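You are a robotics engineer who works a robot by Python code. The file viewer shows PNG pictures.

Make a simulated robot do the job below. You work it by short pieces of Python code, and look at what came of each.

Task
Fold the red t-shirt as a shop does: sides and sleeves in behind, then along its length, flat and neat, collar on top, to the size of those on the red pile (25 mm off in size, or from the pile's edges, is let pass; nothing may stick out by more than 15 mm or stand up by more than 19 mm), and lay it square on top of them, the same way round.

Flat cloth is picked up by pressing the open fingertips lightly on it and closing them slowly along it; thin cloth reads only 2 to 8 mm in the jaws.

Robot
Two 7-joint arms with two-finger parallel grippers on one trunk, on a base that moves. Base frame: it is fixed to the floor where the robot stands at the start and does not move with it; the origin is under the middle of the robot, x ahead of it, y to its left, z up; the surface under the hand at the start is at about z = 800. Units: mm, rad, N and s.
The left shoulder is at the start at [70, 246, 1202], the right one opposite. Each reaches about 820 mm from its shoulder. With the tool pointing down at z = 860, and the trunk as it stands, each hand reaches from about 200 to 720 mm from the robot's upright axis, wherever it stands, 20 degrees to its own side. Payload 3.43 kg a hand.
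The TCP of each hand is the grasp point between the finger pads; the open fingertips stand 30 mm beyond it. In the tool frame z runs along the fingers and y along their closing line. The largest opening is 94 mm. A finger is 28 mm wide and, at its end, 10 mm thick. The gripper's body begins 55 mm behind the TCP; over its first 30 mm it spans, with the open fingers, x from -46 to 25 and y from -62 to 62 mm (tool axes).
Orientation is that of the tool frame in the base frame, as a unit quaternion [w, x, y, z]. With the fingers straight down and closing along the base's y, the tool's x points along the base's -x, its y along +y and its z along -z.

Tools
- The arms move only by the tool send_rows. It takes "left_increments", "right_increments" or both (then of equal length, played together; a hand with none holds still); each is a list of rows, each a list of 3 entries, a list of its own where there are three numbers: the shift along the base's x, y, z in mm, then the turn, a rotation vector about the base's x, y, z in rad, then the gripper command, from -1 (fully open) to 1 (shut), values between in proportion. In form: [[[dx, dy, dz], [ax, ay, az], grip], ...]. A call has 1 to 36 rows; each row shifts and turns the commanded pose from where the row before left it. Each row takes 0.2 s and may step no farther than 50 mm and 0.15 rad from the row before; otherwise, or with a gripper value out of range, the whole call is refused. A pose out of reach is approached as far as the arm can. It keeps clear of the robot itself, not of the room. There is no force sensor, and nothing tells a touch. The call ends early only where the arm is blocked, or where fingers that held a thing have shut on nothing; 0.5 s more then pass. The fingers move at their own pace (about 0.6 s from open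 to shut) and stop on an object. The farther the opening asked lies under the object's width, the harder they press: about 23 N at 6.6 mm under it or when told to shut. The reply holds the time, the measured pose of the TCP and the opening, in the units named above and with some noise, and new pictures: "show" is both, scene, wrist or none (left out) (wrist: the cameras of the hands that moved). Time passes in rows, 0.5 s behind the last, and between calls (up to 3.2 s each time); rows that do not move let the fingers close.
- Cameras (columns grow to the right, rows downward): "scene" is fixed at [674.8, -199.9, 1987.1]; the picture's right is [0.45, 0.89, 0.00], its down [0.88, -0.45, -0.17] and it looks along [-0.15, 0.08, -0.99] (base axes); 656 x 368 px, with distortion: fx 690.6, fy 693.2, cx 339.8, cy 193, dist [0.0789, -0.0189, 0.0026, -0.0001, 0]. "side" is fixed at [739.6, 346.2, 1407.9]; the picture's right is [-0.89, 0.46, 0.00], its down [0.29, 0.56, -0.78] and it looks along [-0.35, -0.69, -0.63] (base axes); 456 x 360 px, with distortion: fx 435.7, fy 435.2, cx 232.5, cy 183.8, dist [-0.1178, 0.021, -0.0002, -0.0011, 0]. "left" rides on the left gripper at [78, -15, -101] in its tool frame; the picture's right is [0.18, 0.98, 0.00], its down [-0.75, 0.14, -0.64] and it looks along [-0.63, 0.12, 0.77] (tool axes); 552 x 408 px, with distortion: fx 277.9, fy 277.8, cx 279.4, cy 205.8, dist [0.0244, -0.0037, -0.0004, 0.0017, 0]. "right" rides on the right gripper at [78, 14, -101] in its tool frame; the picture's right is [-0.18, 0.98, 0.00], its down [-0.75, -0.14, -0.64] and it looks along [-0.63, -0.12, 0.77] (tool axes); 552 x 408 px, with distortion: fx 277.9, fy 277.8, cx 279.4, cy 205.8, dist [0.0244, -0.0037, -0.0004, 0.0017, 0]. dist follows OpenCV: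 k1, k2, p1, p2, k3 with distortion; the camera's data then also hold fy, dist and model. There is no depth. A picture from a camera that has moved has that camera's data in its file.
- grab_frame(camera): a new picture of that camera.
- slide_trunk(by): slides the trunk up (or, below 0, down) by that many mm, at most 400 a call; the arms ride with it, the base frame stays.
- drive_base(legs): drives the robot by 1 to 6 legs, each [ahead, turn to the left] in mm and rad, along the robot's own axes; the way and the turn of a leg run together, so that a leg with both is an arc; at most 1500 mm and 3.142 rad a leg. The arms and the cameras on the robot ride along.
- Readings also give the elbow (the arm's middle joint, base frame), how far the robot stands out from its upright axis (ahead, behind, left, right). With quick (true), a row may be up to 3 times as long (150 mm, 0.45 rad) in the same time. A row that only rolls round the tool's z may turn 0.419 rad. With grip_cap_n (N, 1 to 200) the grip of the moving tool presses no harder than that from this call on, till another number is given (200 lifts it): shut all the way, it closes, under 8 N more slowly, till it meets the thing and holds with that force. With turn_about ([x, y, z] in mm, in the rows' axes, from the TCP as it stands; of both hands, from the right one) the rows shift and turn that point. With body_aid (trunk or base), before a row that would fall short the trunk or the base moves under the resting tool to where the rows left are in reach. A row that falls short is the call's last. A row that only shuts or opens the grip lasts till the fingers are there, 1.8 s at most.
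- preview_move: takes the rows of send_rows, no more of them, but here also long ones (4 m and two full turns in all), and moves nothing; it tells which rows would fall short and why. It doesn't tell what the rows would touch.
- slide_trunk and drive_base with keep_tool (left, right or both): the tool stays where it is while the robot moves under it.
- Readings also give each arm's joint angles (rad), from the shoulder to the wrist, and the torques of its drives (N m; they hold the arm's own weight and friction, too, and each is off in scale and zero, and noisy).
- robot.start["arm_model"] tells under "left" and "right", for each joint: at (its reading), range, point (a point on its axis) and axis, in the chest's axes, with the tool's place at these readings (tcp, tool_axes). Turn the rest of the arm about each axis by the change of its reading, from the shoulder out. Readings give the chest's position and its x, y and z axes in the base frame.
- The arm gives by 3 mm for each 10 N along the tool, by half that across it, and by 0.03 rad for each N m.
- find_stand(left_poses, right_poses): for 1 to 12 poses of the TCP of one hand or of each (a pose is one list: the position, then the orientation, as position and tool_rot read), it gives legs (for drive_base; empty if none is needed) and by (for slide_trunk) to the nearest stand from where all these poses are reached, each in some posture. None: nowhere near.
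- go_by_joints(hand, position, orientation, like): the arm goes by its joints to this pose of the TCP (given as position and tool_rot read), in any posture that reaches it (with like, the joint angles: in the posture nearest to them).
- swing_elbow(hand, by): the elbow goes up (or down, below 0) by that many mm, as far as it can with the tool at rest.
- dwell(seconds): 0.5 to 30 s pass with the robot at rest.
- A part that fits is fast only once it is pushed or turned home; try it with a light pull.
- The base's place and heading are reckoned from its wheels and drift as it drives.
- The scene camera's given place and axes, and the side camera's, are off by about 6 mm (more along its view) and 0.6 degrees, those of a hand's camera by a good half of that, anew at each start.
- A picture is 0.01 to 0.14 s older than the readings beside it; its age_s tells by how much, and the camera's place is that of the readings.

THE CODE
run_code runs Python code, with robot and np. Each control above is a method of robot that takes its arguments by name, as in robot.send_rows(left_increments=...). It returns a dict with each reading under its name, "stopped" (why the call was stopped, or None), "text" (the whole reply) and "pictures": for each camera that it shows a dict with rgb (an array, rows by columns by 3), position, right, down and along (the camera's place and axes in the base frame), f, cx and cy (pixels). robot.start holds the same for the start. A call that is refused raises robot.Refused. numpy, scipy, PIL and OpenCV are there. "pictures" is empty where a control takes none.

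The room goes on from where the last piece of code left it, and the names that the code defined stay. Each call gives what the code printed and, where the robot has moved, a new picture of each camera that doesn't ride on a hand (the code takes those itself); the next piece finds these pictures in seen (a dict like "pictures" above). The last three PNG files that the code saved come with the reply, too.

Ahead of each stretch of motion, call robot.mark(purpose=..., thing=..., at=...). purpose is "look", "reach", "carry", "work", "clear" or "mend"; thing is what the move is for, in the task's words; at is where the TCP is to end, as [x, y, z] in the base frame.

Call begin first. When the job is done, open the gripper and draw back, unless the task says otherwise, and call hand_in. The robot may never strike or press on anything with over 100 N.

Request:
begin()

```text
The code runs in /workdir/runs/start0.
clock: 0.0
left_position: [419.9, 55.9, 1072.1]
left_tool_rot: [-0.001, 0.0, 1.0, 0.0]
left_opening: 94.1
left_joint angles: [2.627, 0.14, 0.675, 1.941, -0.232, -1.087, 1.192]
left_joint torques: [10.98, 4.15, 3.62, -5.92, 0.08, -0.01, 0.05]
left_elbow: [232.0, 268.0, 1442.0]
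right_position: [367.8, -289.2, 1035.1]
right_tool_rot: [0.0, 0.0, 1.0, 0.0]
right_opening: 94.1
right_joint angles: [2.946, -0.049, -0.162, 2.337, 0.325, -0.723, -0.075]
right_joint torques: [8.58, -0.43, -0.58, -5.09, 0.09, 0.0, 0.05]
right_elbow: [154.9, -237.0, 1480.0]
trunk travel left (down, up): [-782.0, 58.0]
robot x, y, heading: [0.6, 3.0, -0.0]
stands out: [480.0, 270.0, 340.0, 350.0]
chest position: [0.1, -0.1, 1201.5]
chest axes: [[1.0, 0.0, -0.0001], [0.0, 1.0, 0.0001], [0.0001, -0.0001, 1.0]]
at 0 s; pictures: scene, side
```

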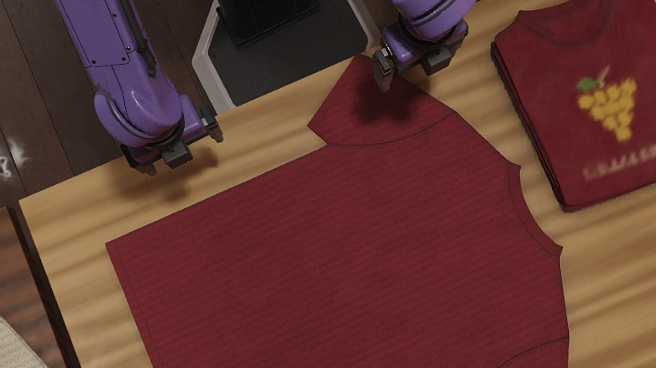

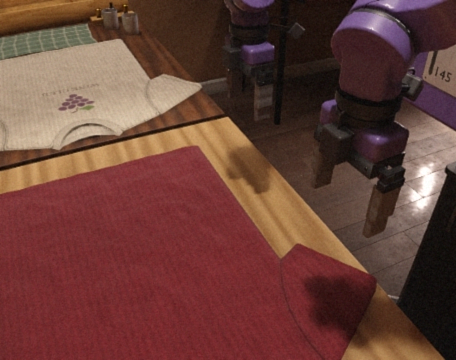

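```python
from PIL import Image
import cv2, pickle
print(robot.start.keys())
P={}
for c in ['scene','side','left','right']:
    r=robot.grab_frame(camera=c)
    p=r['pictures'][c]; P[c]=p
    print(c,{k:v for k,v in p.items() if k!='rgb'})
Image.fromarray(P['scene']['rgb']).resize((1968,1104),Image.LANCZOS).save('scene3.png')
Image.fromarray(P['left']['rgb']).resize((1104,816),Image.LANCZOS).save('left.png')
Image.fromarray(P['right']['rgb']).resize((1104,816),Image.LANCZOS).save('right.png')
print(robot.start['arm_model'])
```

```text
dict_keys(['stopped', 'text', 'clock', 'left_position', 'left_tool_rot', 'left_opening', 'left_joint angles', 'left_joint torques', 'left_elbow', 'right_position', 'right_tool_rot', 'right_opening', 'right_joint angles', 'right_joint torques', 'right_elbow', 'trunk travel left (down, up)', 'robot x, y, heading', 'stands out', 'chest position', 'chest axes', 'pictures', 'arm_model'])
scene {'position': array([ 674.8, -199.9, 1987.1]), 'right': array([0.4534, 0.8913, 0.    ]), 'down': array([ 0.8789, -0.4471, -0.1664]), 'along': array([-0.1483,  0.0754, -0.9861]), 'f': 690.6, 'cx': 339.8, 'cy': 193.0, 'fy': 693.2, 'dist': array([ 0.0789, -0.0189,  0.0026, -0.0001,  0.    ]), 'model': 'radial', 'age_s': 0.107}
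side {'position': array([ 739.6,  346.2, 1407.9]), 'right': array([-0.8899,  0.4562,  0.    ]), 'down': array([ 0.2871,  0.56  , -0.7772]), 'along': array([-0.3545, -0.6916, -0.6293]), 'f': 435.7, 'cx': 232.5, 'cy': 183.8, 'fy': 435.2, 'dist': array([-0.1178,  0.021 , -0.0002, -0.0011,  0.    ]), 'model': 'radial', 'age_s': 0.088}
left {'position': array([ 343.1,   41.5, 1173.6]), 'right': array([-0.1838,  0.983 ,  0.0021]), 'down': array([0.7544, 0.1396, 0.6414]), 'along': array([ 0.6302,  0.1195, -0.7672]), 'f': 277.9, 'cx': 279.4, 'cy': 205.8, 'fy': 277.8, 'dist': array([ 0.0244, -0.0037, -0.0004,  0.0017,  0.    ]), 'model': 'radial', 'age_s': 0.05}
right {'position': array([ 289.9, -275.5, 1135.4]), 'right': array([0.1831, 0.9831, 0.0024]), 'down': array([ 0.7533, -0.1419,  0.6423]), 'along': array([ 0.6318, -0.1158, -0.7665]), 'f': 277.9, 'cx': 279.4, 'cy': 205.8, 'fy': 277.8, 'dist': array([ 0.0244, -0.0037, -0.0004,  0.0017,  0.    ]), 'model': 'radial', 'age_s': 0.033}
{'left': {'at': [2.62759, 0.1405, 0.67474, 1.94133, -0.23143, -1.08804, 1.19276], 'range': [[-1.15192, 2.96706], [-0.40143, 2.56563], [-2.56563, 2.56563], [0.03491, 2.51327], [-2.86234, 2.86234], [-2.86234, 2.86234], [-3.00197, 3.00197]], 'point': [[69.9, 177.1, 0.1], [69.9, 246.3, 0.1], [112.1, 258.5, 75.0], [232.2, 268.5, 240.6], [306.7, 198.6, 197.0], [419.9, 56.0, 60.8], [419.9, 56.0, 5.8]], 'axis': [[0.0, -1.0, 0.0001], [-0.8708, 0.0, 0.4916], [-0.4868, -0.14, -0.8622], [0.4903, 0.7731, -0.4023], [-0.4977, 0.6273, 0.599], [-0.8042, -0.3193, 0.5012], [0.0014, -0.0002, 1.0]], 'slides': [False, False, False, False, False, False, False], 'tcp': [419.7, 56.0, -129.2], 'tool_axes': [[-1.0, 0.0005, 0.0014], [0.0005, 1.0, 0.0002], [-0.0014, 0.0002, -1.0]]}, 'right': {'at': [2.94612, -0.04957, -0.16214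, 2.33769, 0.32481, -0.72309, -0.07575], 'range': [[-1.15192, 2.96706], [-0.40143, 2.56563], [-2.56563, 2.56563], [0.03491, 2.51327], [-2.86234, 2.86234], [-2.86234, 2.86234], [-3.00197, 3.00197]], 'point': [[69.9, -177.0, 0.1], [69.9, -246.2, 0.1], [86.7, -241.9, 85.2], [154.8, -236.6, 278.3], [239.2, -255.0, 208.5], [367.4, -289.2, 23.8], [367.4, -289.2, -31.2]], 'axis': [[0.0, -1.0, 0.0001], [0.981, 0.0, -0.1942], [0.1939, 0.0497, 0.9798], [0.1488, 0.9857, -0.0794], [0.5637, -0.1505, -0.8122], [-0.0646, -0.8632, -0.5007], [0.0006, 0.0006, -1.0]], 'slides': [False, False, False, False, False, False, False], 'tcp': [367.5, -289.1, -166.2], 'tool_axes': [[-1.0, -0.0007, -0.0006], [-0.0007, 1.0, 0.0006], [0.0006, 0.0006, -1.0]]}}
at 0 s; pictures: scene3.png, left.png, right.png
```

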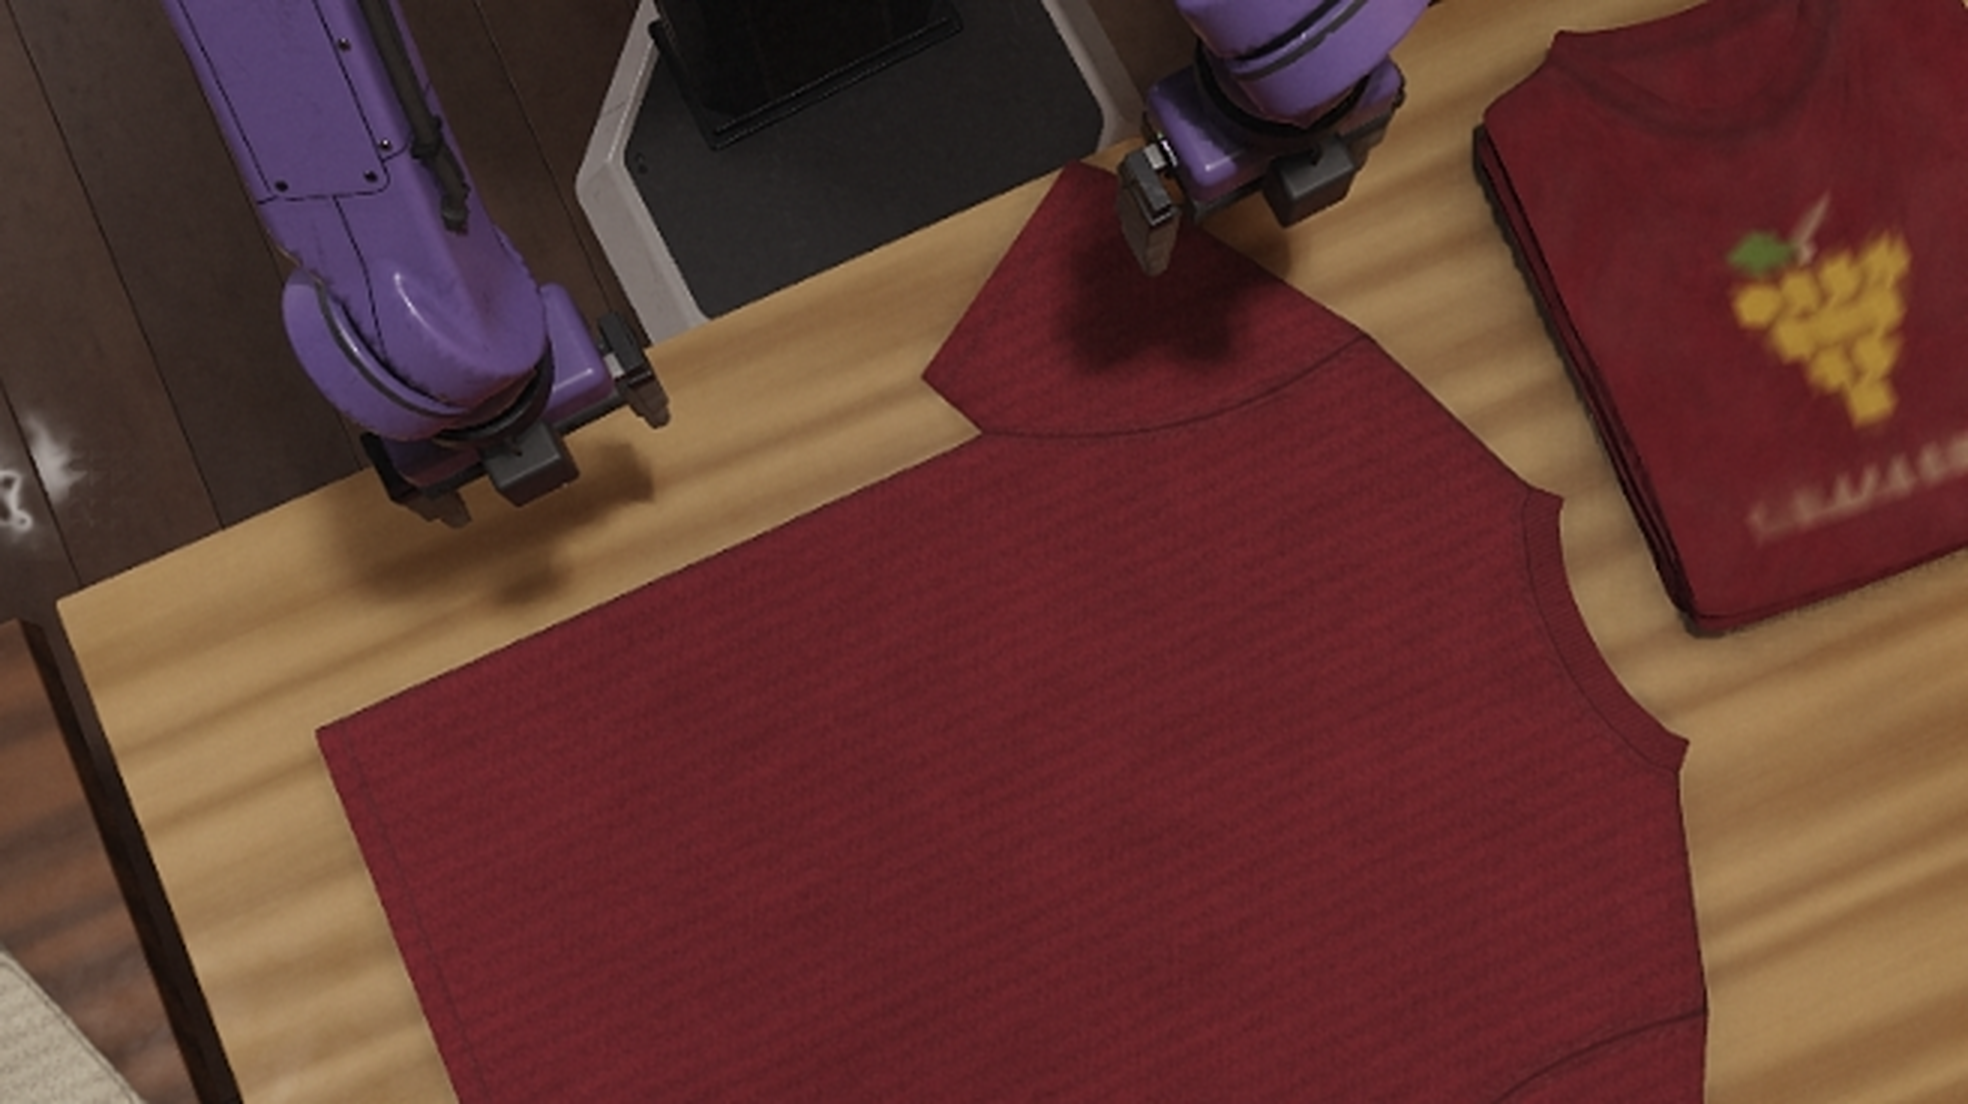

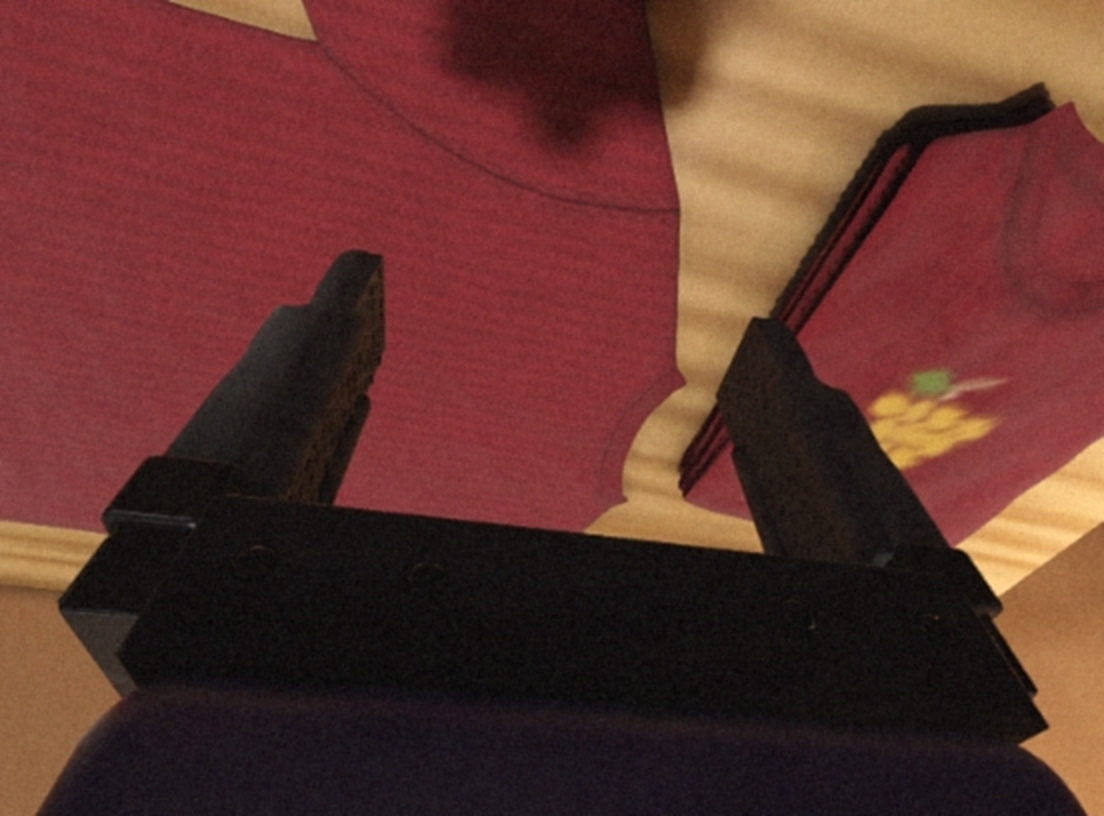

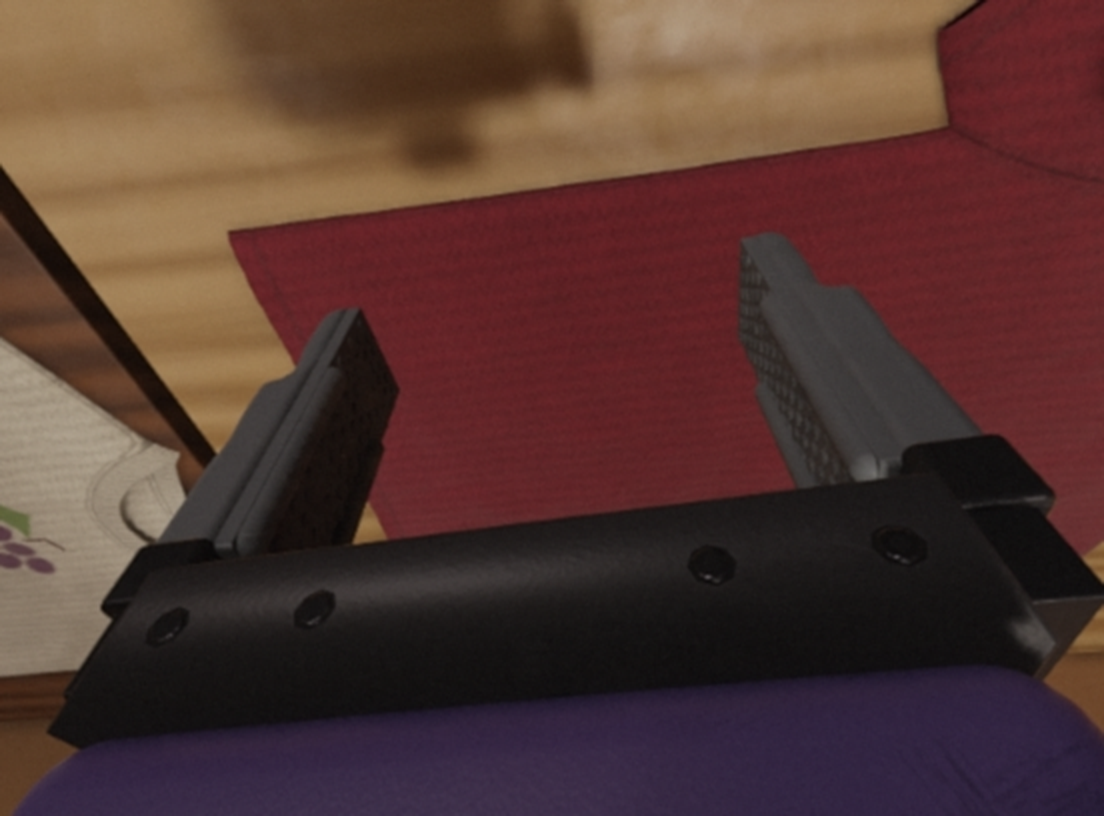

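```python
def proj(p,X):
    X=np.asarray(X,float); d=X-p['position']
    x=d@p['right']; y=d@p['down']; z=d@p['along']
    a=x/z;b=y/z; k1,k2,p1,p2,k3=p['dist']; r2=a*a+b*b
    rad=1+k1*r2+k2*r2**2+k3*r2**3
    ad=a*rad+2*p1*a*b+p2*(r2+2*a*a); bd=b*rad+p1*(r2+2*b*b)+2*p2*a*b
    u=p['f']*ad+p['cx']; v=p['fy']*bd+p['cy']
    bad=(z<=0)|(r2>2.2)
    u=np.where(bad,-1e4,u); v=np.where(bad,-1e4,v)
    return np.stack([u,v],-1)
def ray(p,uv):
    K=np.array([[p['f'],0,p['cx']],[0,p['fy'],p['cy']],[0,0,1]])
    n=cv2.undistortPoints(np.array(uv,float).reshape(-1,1,2),K,np.array(p['dist'])).reshape(-1,2)
    d=n[:,:1]*p['right']+n[:,1:]*p['down']+p['along']
    return d/np.linalg.norm(d,axis=1,keepdims=True)
def back(p,uv,z=800):
    d=ray(p,uv); t=(z-p['position'][2])/d[:,2]
    return p['position']+d*t[:,None]
def tri(obs):
    A=np.zeros((3,3));b=np.zeros(3)
    for p,uv in obs:
        d=ray(p,uv)[0]; M=np.eye(3)-np.outer(d,d); A+=M; b+=M@p['position']
    X=np.linalg.solve(A,b)
    return X,[np.round(proj(p,X)-np.array(uv),1) for p,uv in obs]
def ortho(p,z=800,xr=(200,1200),yr=(-650,650),s=1.0,grid=100):
    # picture: up = +x, left = +y
    xs=np.arange(xr[1],xr[0],-1/s); ys=np.arange(yr[1],yr[0],-1/s)
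    Y,X=np.meshgrid(ys,xs)
    uv=proj(p,np.stack([X,Y,np.full_like(X,z)],-1)).astype(np.float32)
    im=cv2.remap(p['rgb'],uv[...,0],uv[...,1],cv2.INTER_CUBIC)
    im=np.ascontiguousarray(im)
    if grid:
        ov=im.copy()
        for x in range(int(np.ceil(xr[0]/grid))*grid,int(xr[1])+1,grid):
            r=int(round((xr[1]-x)*s)); cv2.line(ov,(0,r),(im.shape[1],r),(0,255,255),1)
        for y in range(int(np.ceil(yr[0]/grid))*grid,int(yr[1])+1,grid):
            c=int(round((yr[1]-y)*s)); cv2.line(ov,(c,0),(c,im.shape[0]),(0,255,255),1)
        im=cv2.addWeighted(im,0.75,ov,0.25,0)
        for x in range(int(np.ceil(xr[0]/grid))*grid,int(xr[1])+1,grid):
            r=int(round((xr[1]-x)*s)); cv2.putText(im,str(x),(2,r-2),0,0.45,(255,255,255),1)
        for y in range(int(np.ceil(yr[0]/grid))*grid,int(yr[1])+1,grid):
            c=int(round((yr[1]-y)*s)); cv2.putText(im,str(y),(c+2,14),0,0.45,(255,255,255),1)
    return im
def save(im,n): Image.fromarray(im).save(n)
save(ortho(P['scene']),'o_scene.png')
save(ortho(P['side'],xr=(100,1200),yr=(-1100,400)),'o_side.png')
save(np.vstack([ortho(P['left'],xr=(200,1300),yr=(-700,900),s=0.75),ortho(P['right'],xr=(200,1300),yr=(-700,900),s=0.75)]),'o_hand.png')
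```

```text
at 0 s; pictures: o_scene.png, o_side.png, o_hand.png
```

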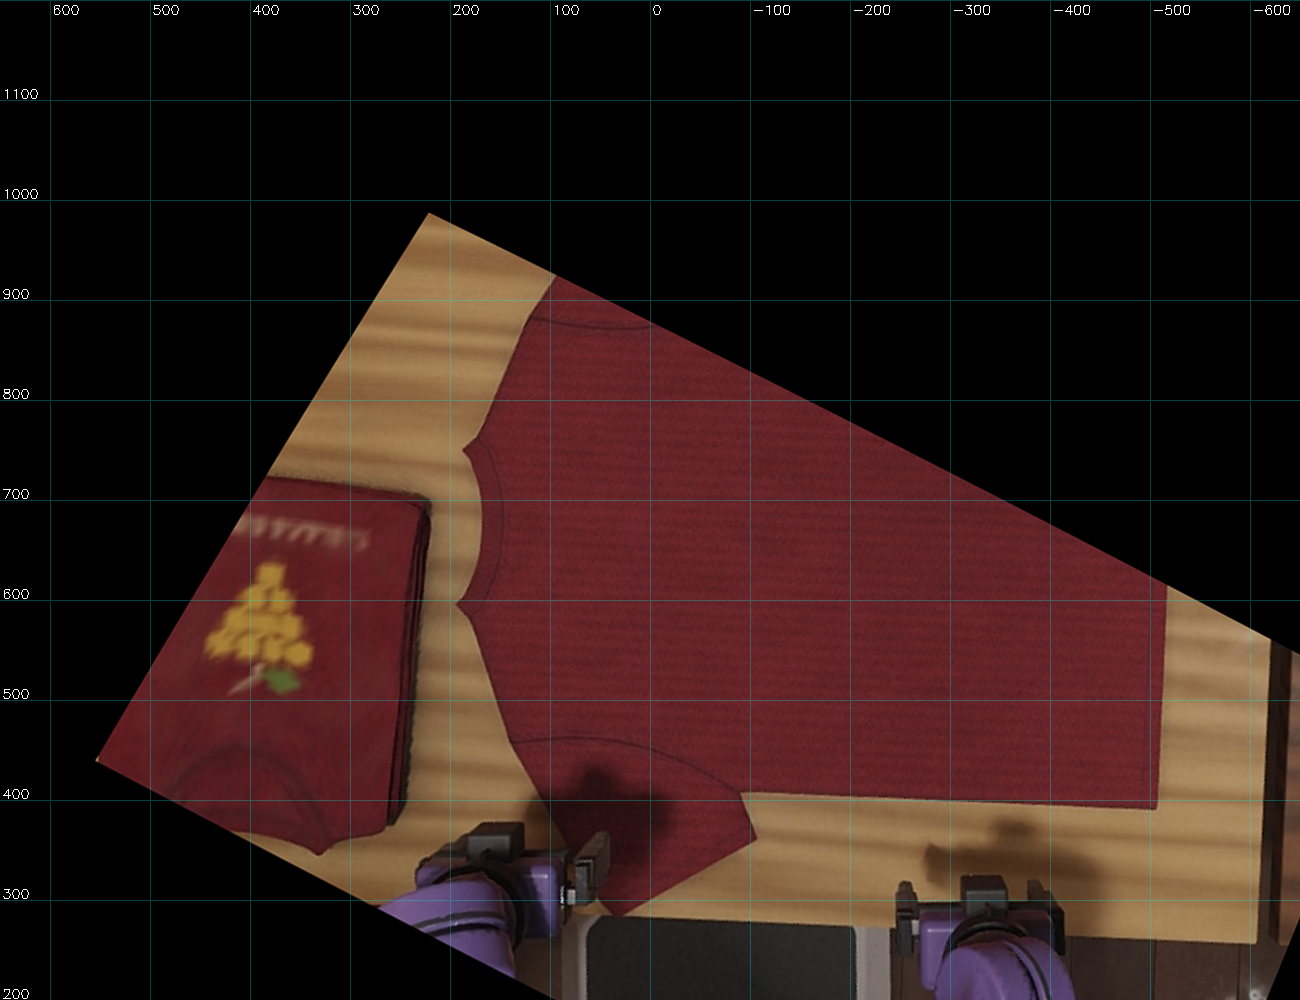

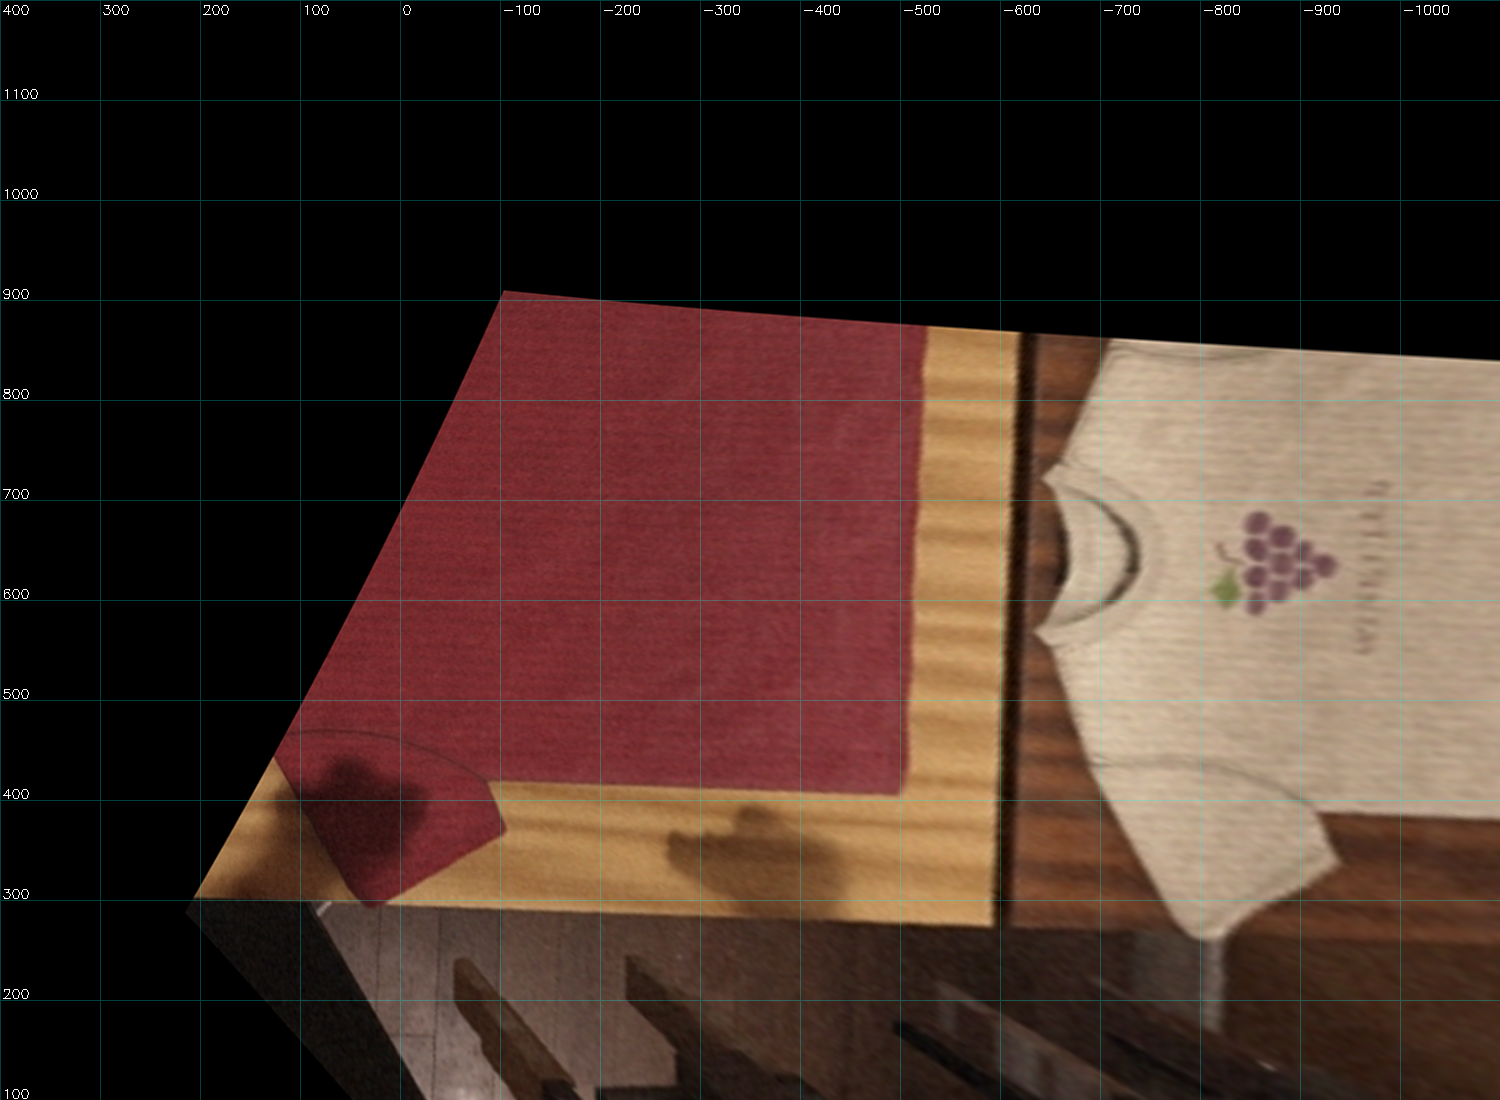

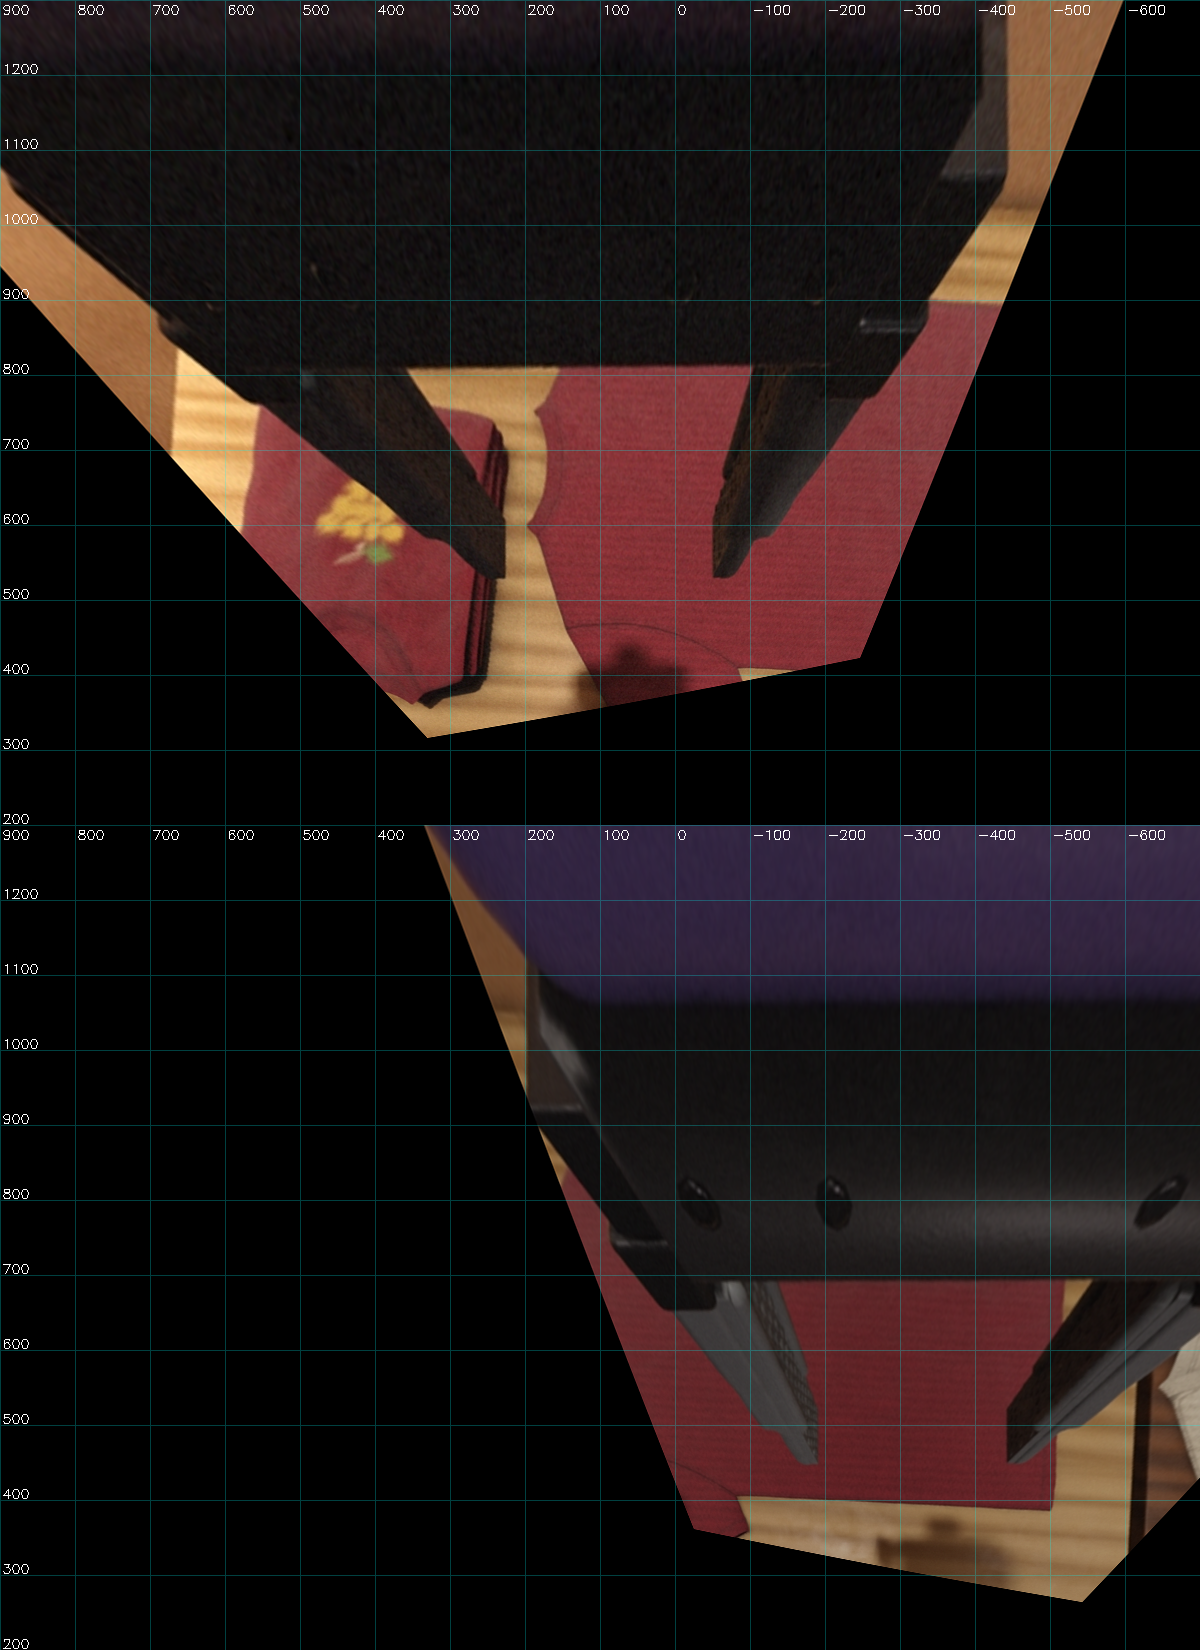

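```python
def avg(c,n=6):
    ps=[robot.grab_frame(camera=c)['pictures'][c] for i in range(n)]
    p=dict(ps[0]); p['rgb']=np.mean([q['rgb'].astype(float) for q in ps],0).round().astype(np.uint8)
    for k in ['position','right','down','along']: p[k]=np.mean([q[k] for q in ps],0)
    return p
P0={c:avg(c) for c in ['scene','side','left','right']}
def crops(p,pts,h=16,s=8,gam=0.7,ncol=5):
    out=[]
    im=np.pad(p['rgb'],((h+2,h+2),(h+2,h+2),(0,0)))
    im=(255*(im/255.)**gam).astype(np.uint8)
    for name,(u,v) in pts.items():
        M=np.array([[1/s,0,u-h+h+2],[0,1/s,v-h+h+2]])
        c=cv2.warpAffine(im,M,(2*h*s,2*h*s),flags=cv2.INTER_CUBIC|cv2.WARP_INVERSE_MAP)
        cv2.drawMarker(c,(h*s,h*s),(0,255,0),cv2.MARKER_CROSS,10,1)
        cv2.putText(c,name,(3,14),0,0.5,(0,255,255),1)
        out.append(c)
    while len(out)%ncol: out.append(np.zeros_like(out[0]))
    return np.vstack([np.hstack(out[i:i+ncol]) for i in range(0,len(out),ncol)])
f3=lambda u,v:((u+.5)/3-.5,(v+.5)/3-.5); f2=lambda u,v:((u+.5)/2-.5,(v+.5)/2-.5)
O={'scene':dict(pit=f3(982,433),hem=f3(317,732),slo=f3(922,377),c1=f3(1563,498),c2=f3(1689,741),sh=f3(1367,335),tab=f3(57,601),stip=f3(1077,160),leaf=f3(1760,253),pc1=f3(1558,32)),
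'left':dict(pit=f2(317,41),c1=f2(686,381),c2=f2(628,499),sh=f2(680,209),leaf=f2(930,382),pc1=f2(1072,103)),
'right':dict(pit=f2(949,126),hem=f2(229,232),slo=f2(938,28)),
'side':dict(pit=(281,257),hem=(197,146),slo=(298,243),tab=(228,115),stip=(377,279))}
save(np.vstack([crops(P0[c],O[c]) for c in O]),'crops.png')
save(cv2.resize((255*(P0['side']['rgb']/255.)**0.6).astype(np.uint8),None,fx=3,fy=3,interpolation=cv2.INTER_CUBIC),'side3.png')
dn=[0,0,1,0]
for x in [750,800,850,900,950,1000]:
    r=robot.find_stand(left_poses=[[x,0,830]+dn],right_poses=[[x-100,-470,830]+dn])
    print(x,r['text'])
```

```text
750 legs: [[0.0, -0.588], [270.4, 0.0], [0.0, 0.588]]
by: 0.0
800 legs: [[0.0, -0.244], [309.2, 0.0], [0.0, 0.244]]
by: 0.0
850 legs: [[0.0, -0.464], [335.4, 0.0], [0.0, 0.464]]
by: -100.0
900 legs: [[0.0, -0.644], [375.0, 0.0], [0.0, 0.644]]
by: -200.0
950 legs: [[0.0, -0.644], [375.0, 0.0], [0.0, 0.644]]
by: -200.0
1000 legs: None
by: None
at 0 s; pictures: scene, side, crops.png, side3.png
```

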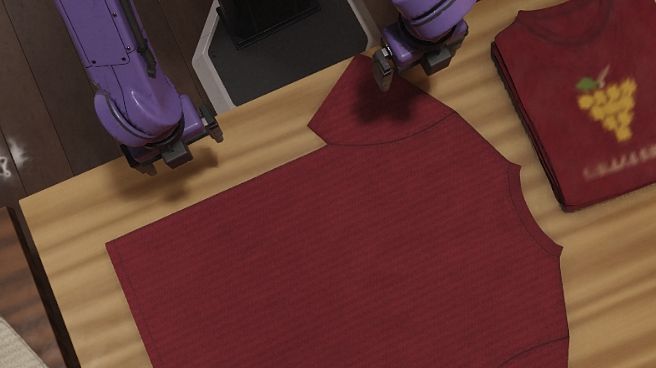

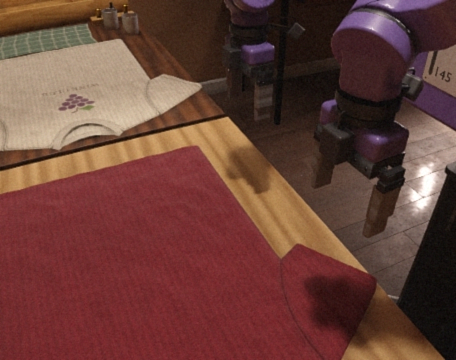

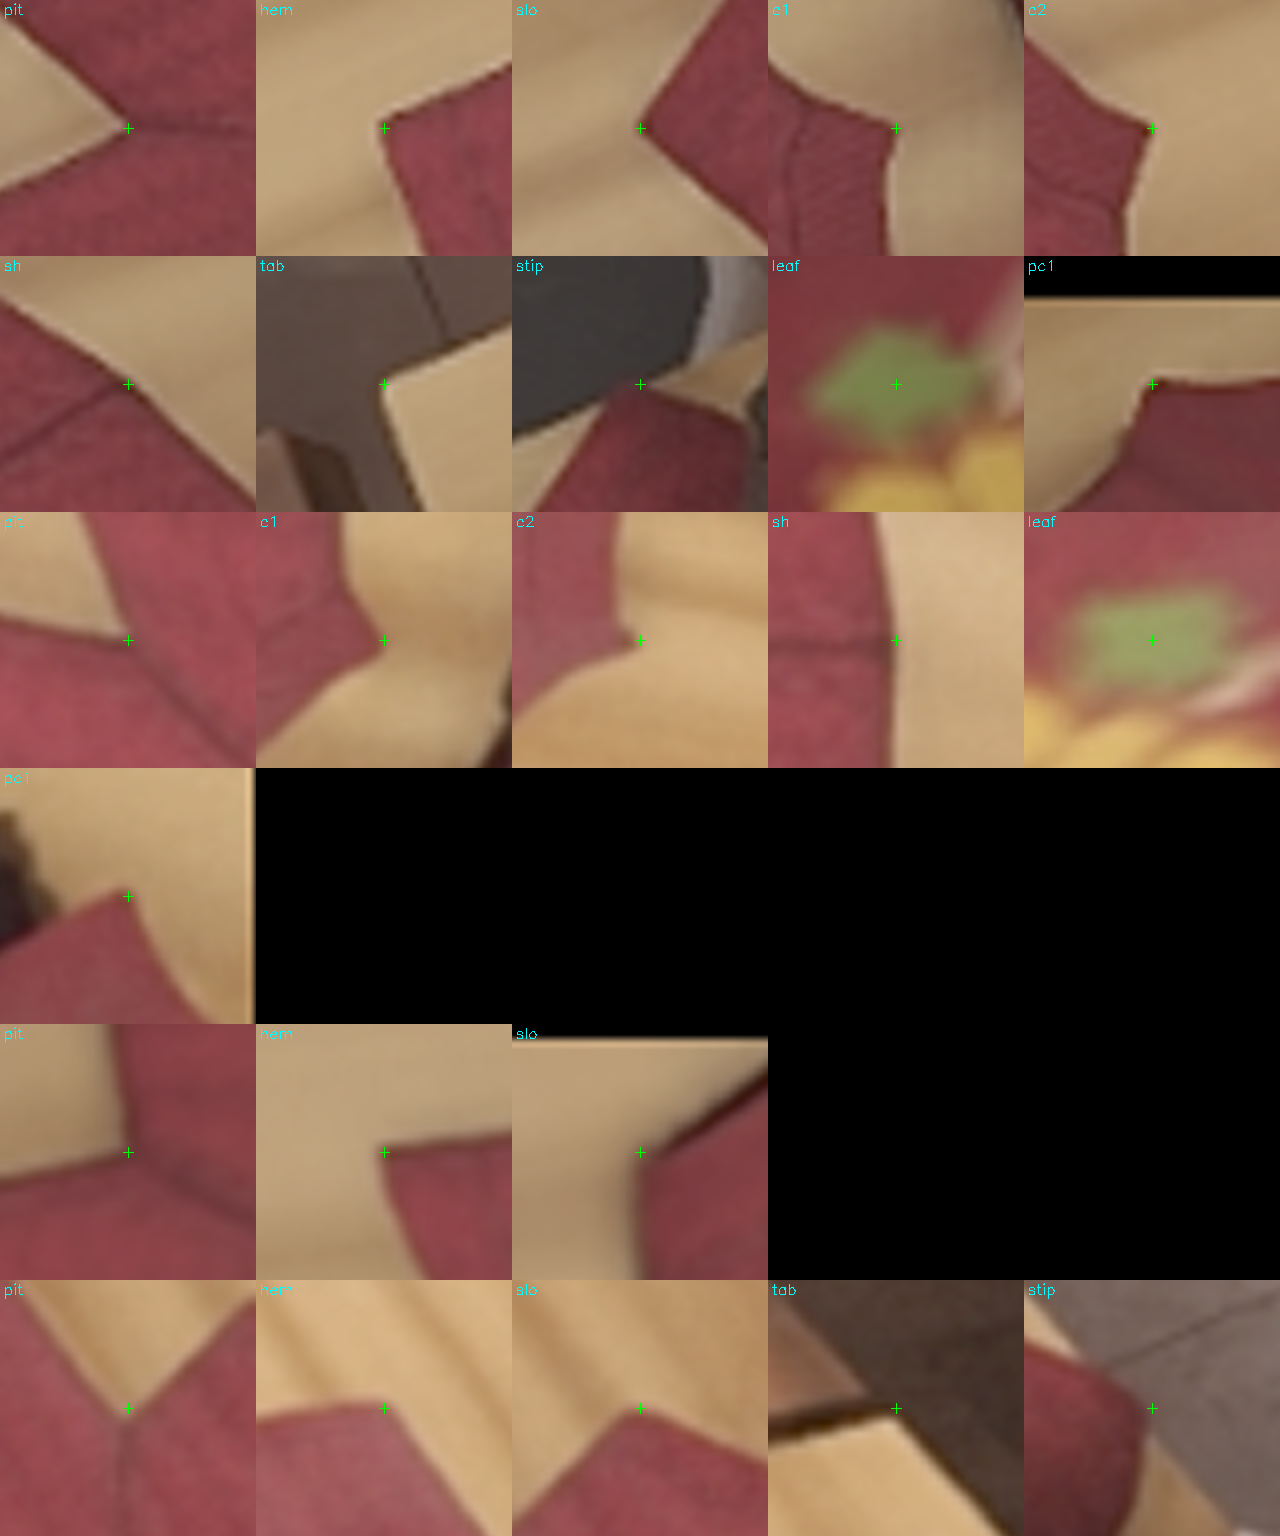

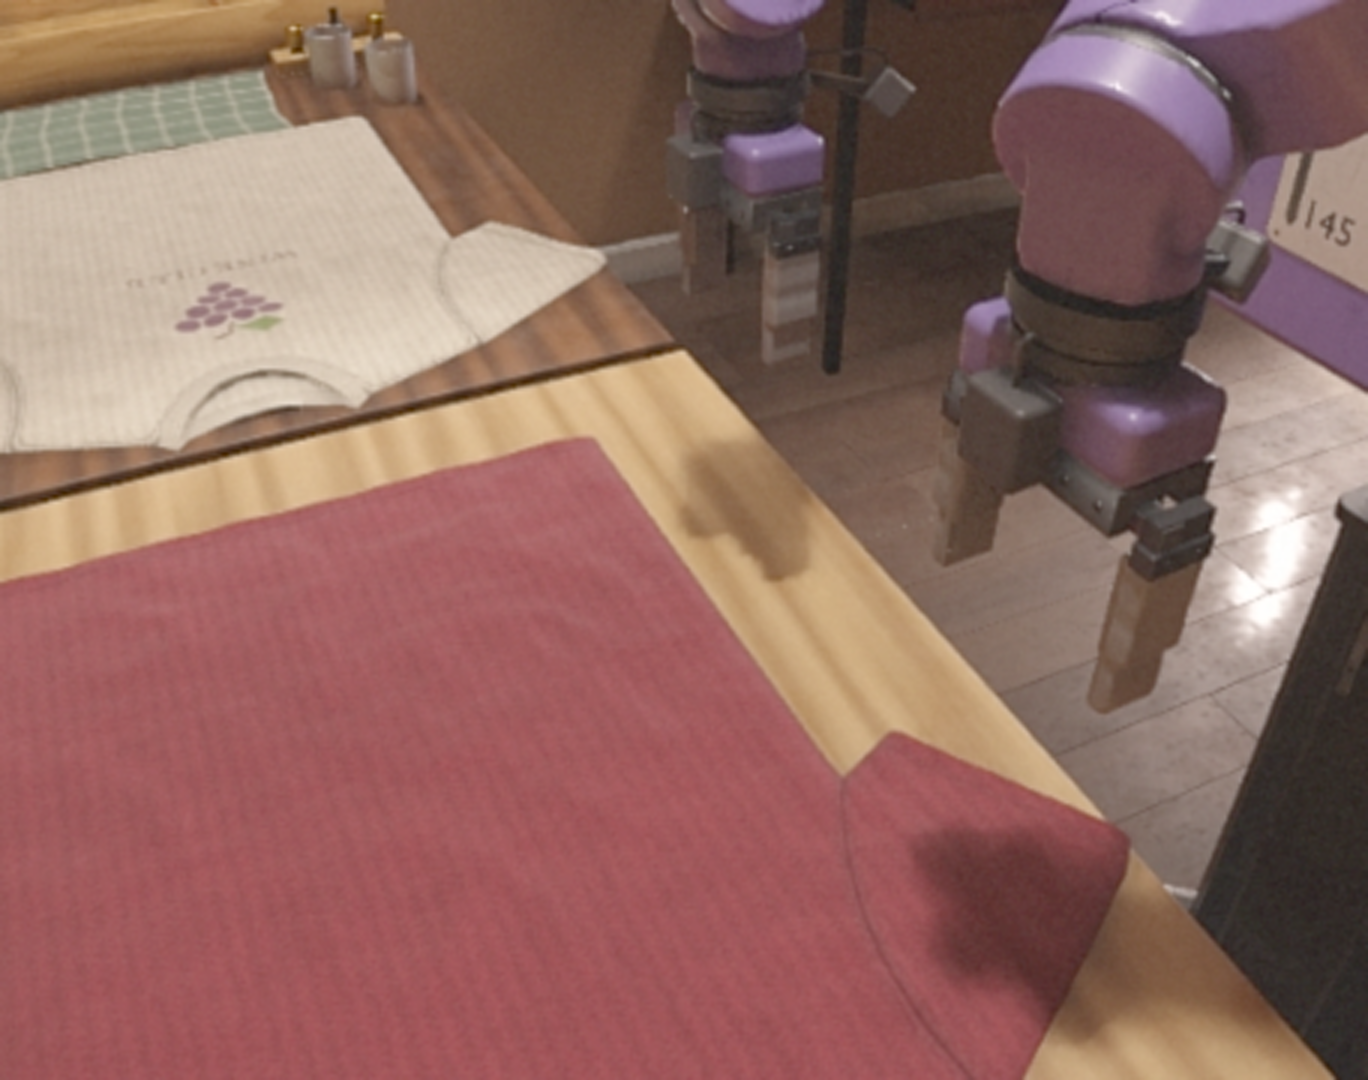

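```python
from scipy.spatial.transform import Rotation as Rot
from scipy.optimize import least_squares
def RQ(q): return Rot.from_quat([q[1],q[2],q[3],q[0]])
def adj(d,k,dx,dy): d[k]=(d[k][0]+dx/8,d[k][1]+dy/8)
adj(O['scene'],'hem',-3,-3); adj(O['scene'],'c1',2,-2); adj(O['scene'],'c2',2,-2)
adj(O['left'],'c1',2,8); adj(O['left'],'c2',5,8); adj(O['left'],'sh',-2,6); adj(O['left'],'pit',0,3); adj(O['left'],'pc1',0,-8)
adj(O['right'],'hem',-3,-4); adj(O['right'],'slo',0,16);adj(O['right'],'pit',2,2)
adj(O['side'],'pit',-3,16); adj(O['side'],'hem',3,-10); adj(O['side'],'slo',-5,-5); adj(O['side'],'tab',-2,10)
O['scene'].pop('stip');O['side'].pop('stip')
st=robot.start
def fing(h,r,op=None):
    R=RQ(r[h+'_tool_rot']); t=np.array(r[h+'_position']); op=r[h+'_opening'] if op is None else op
    return {(sx,sy,o):t+R.apply([sx*14,sy*(op/2+o),30]) for sx in(-1,1) for sy in (-1,1) for o in (0,10)}
ims=[]
for c in ['side','scene']:
  for h in ['left','right']:
    F=fing(h,st); uv=proj(P0[c],np.array(list(F.values()))); m=uv.mean(0); hh=50;s=8
    M=np.array([[1/s,0,m[0]-hh],[0,1/s,m[1]-hh]])
    im=cv2.warpAffine((255*(P0[c]['rgb']/255.)**0.6).astype(np.uint8),M,(2*hh*s,2*hh*s),flags=cv2.INTER_CUBIC|cv2.WARP_INVERSE_MAP)
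    for q in uv: cv2.circle(im,tuple(np.round((q-m+hh)*s).astype(int).tolist()),3,(0,255,0),1)
    ims.append(im); print(c,h,m)
save(np.vstack([np.hstack(ims[:2]),np.hstack(ims[2:])]),'f.png')
def corr(p,v):
    q=dict(p); R=Rot.from_rotvec(v[3:]); q['position']=p['position']+v[:3]
    for k in ['right','down','along']: q[k]=R.apply(p[k])
    return q
cams=['scene','side','left','right']; names=sorted({k for c in O for k in O[c]})
def res(v):
    r=[]; zt=v[24]; X={n:v[25+3*i:28+3*i] for i,n in enumerate(names)}
    for i,c in enumerate(cams):
        w=v[6*i:6*i+6]; s=1 if i<2 else .55
        r+=list(w[:3]/(4*s))+list(w[3:]/(0.006*s)); q=corr(P0[c],w)
        for n,uv in O[c].items(): r+=list((proj(q,X[n])-uv)/0.6)
    for n in names:
        if n=='tab': r.append((X[n][2]-zt)/0.5)
        elif n not in('leaf','pc1'): r.append((X[n][2]-zt-3)/1)
    return np.array(r)
v0=np.r_[np.zeros(24),800,np.concatenate([back(P0['scene'],O['scene'][n])[0] for n in names])]
S=least_squares(res,v0,x_scale='jac'); print(S.cost, S.x[24], np.sqrt(np.linalg.inv(S.jac.T@S.jac)[24,24]))
print(np.round(S.x[:24].reshape(4,6),4))
for i,n in enumerate(names): print(n,np.round(S.x[25+3*i:28+3*i],1))
```

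```text
side left [354.41965479 209.01302731]
side right [254.60652094 105.78932905]
scene left [418.43090868  65.77077154]
scene right [189.01417522 147.2541576 ]
10.792304115827177 798.5756490707696 2.551745394036358
[[ 4.2660e-01  1.2686e+00 -9.3340e-01  2.2000e-03  1.4000e-03 -6.6000e-03]
 [-1.7251e+00  3.1658e+00 -4.3450e-01 -4.2000e-03  3.1000e-03 -1.1100e-02]
 [-1.9045e+00 -4.4020e-01  1.2906e+00  4.0000e-04 -7.0000e-04  1.3000e-03]
 [ 2.2973e+00 -9.0120e-01 -8.7690e-01 -9.0000e-04 -1.5000e-03  7.0000e-04]]
c1 [597.6 198.8 801.5]
c2 [751.7 191.4 801.3]
hem [ 388.8 -499.2  801.4]
leaf [529.9 347.8 852.8]
pc1 [357.4 321.  837.7]
pit [408.4 -83.2 801.2]
sh [460.2 145.7 801.7]
slo [ 361.7 -100.8  802.6]
tab [ 253.2 -597.8  798.5]
at 0 s; pictures: f.png
```

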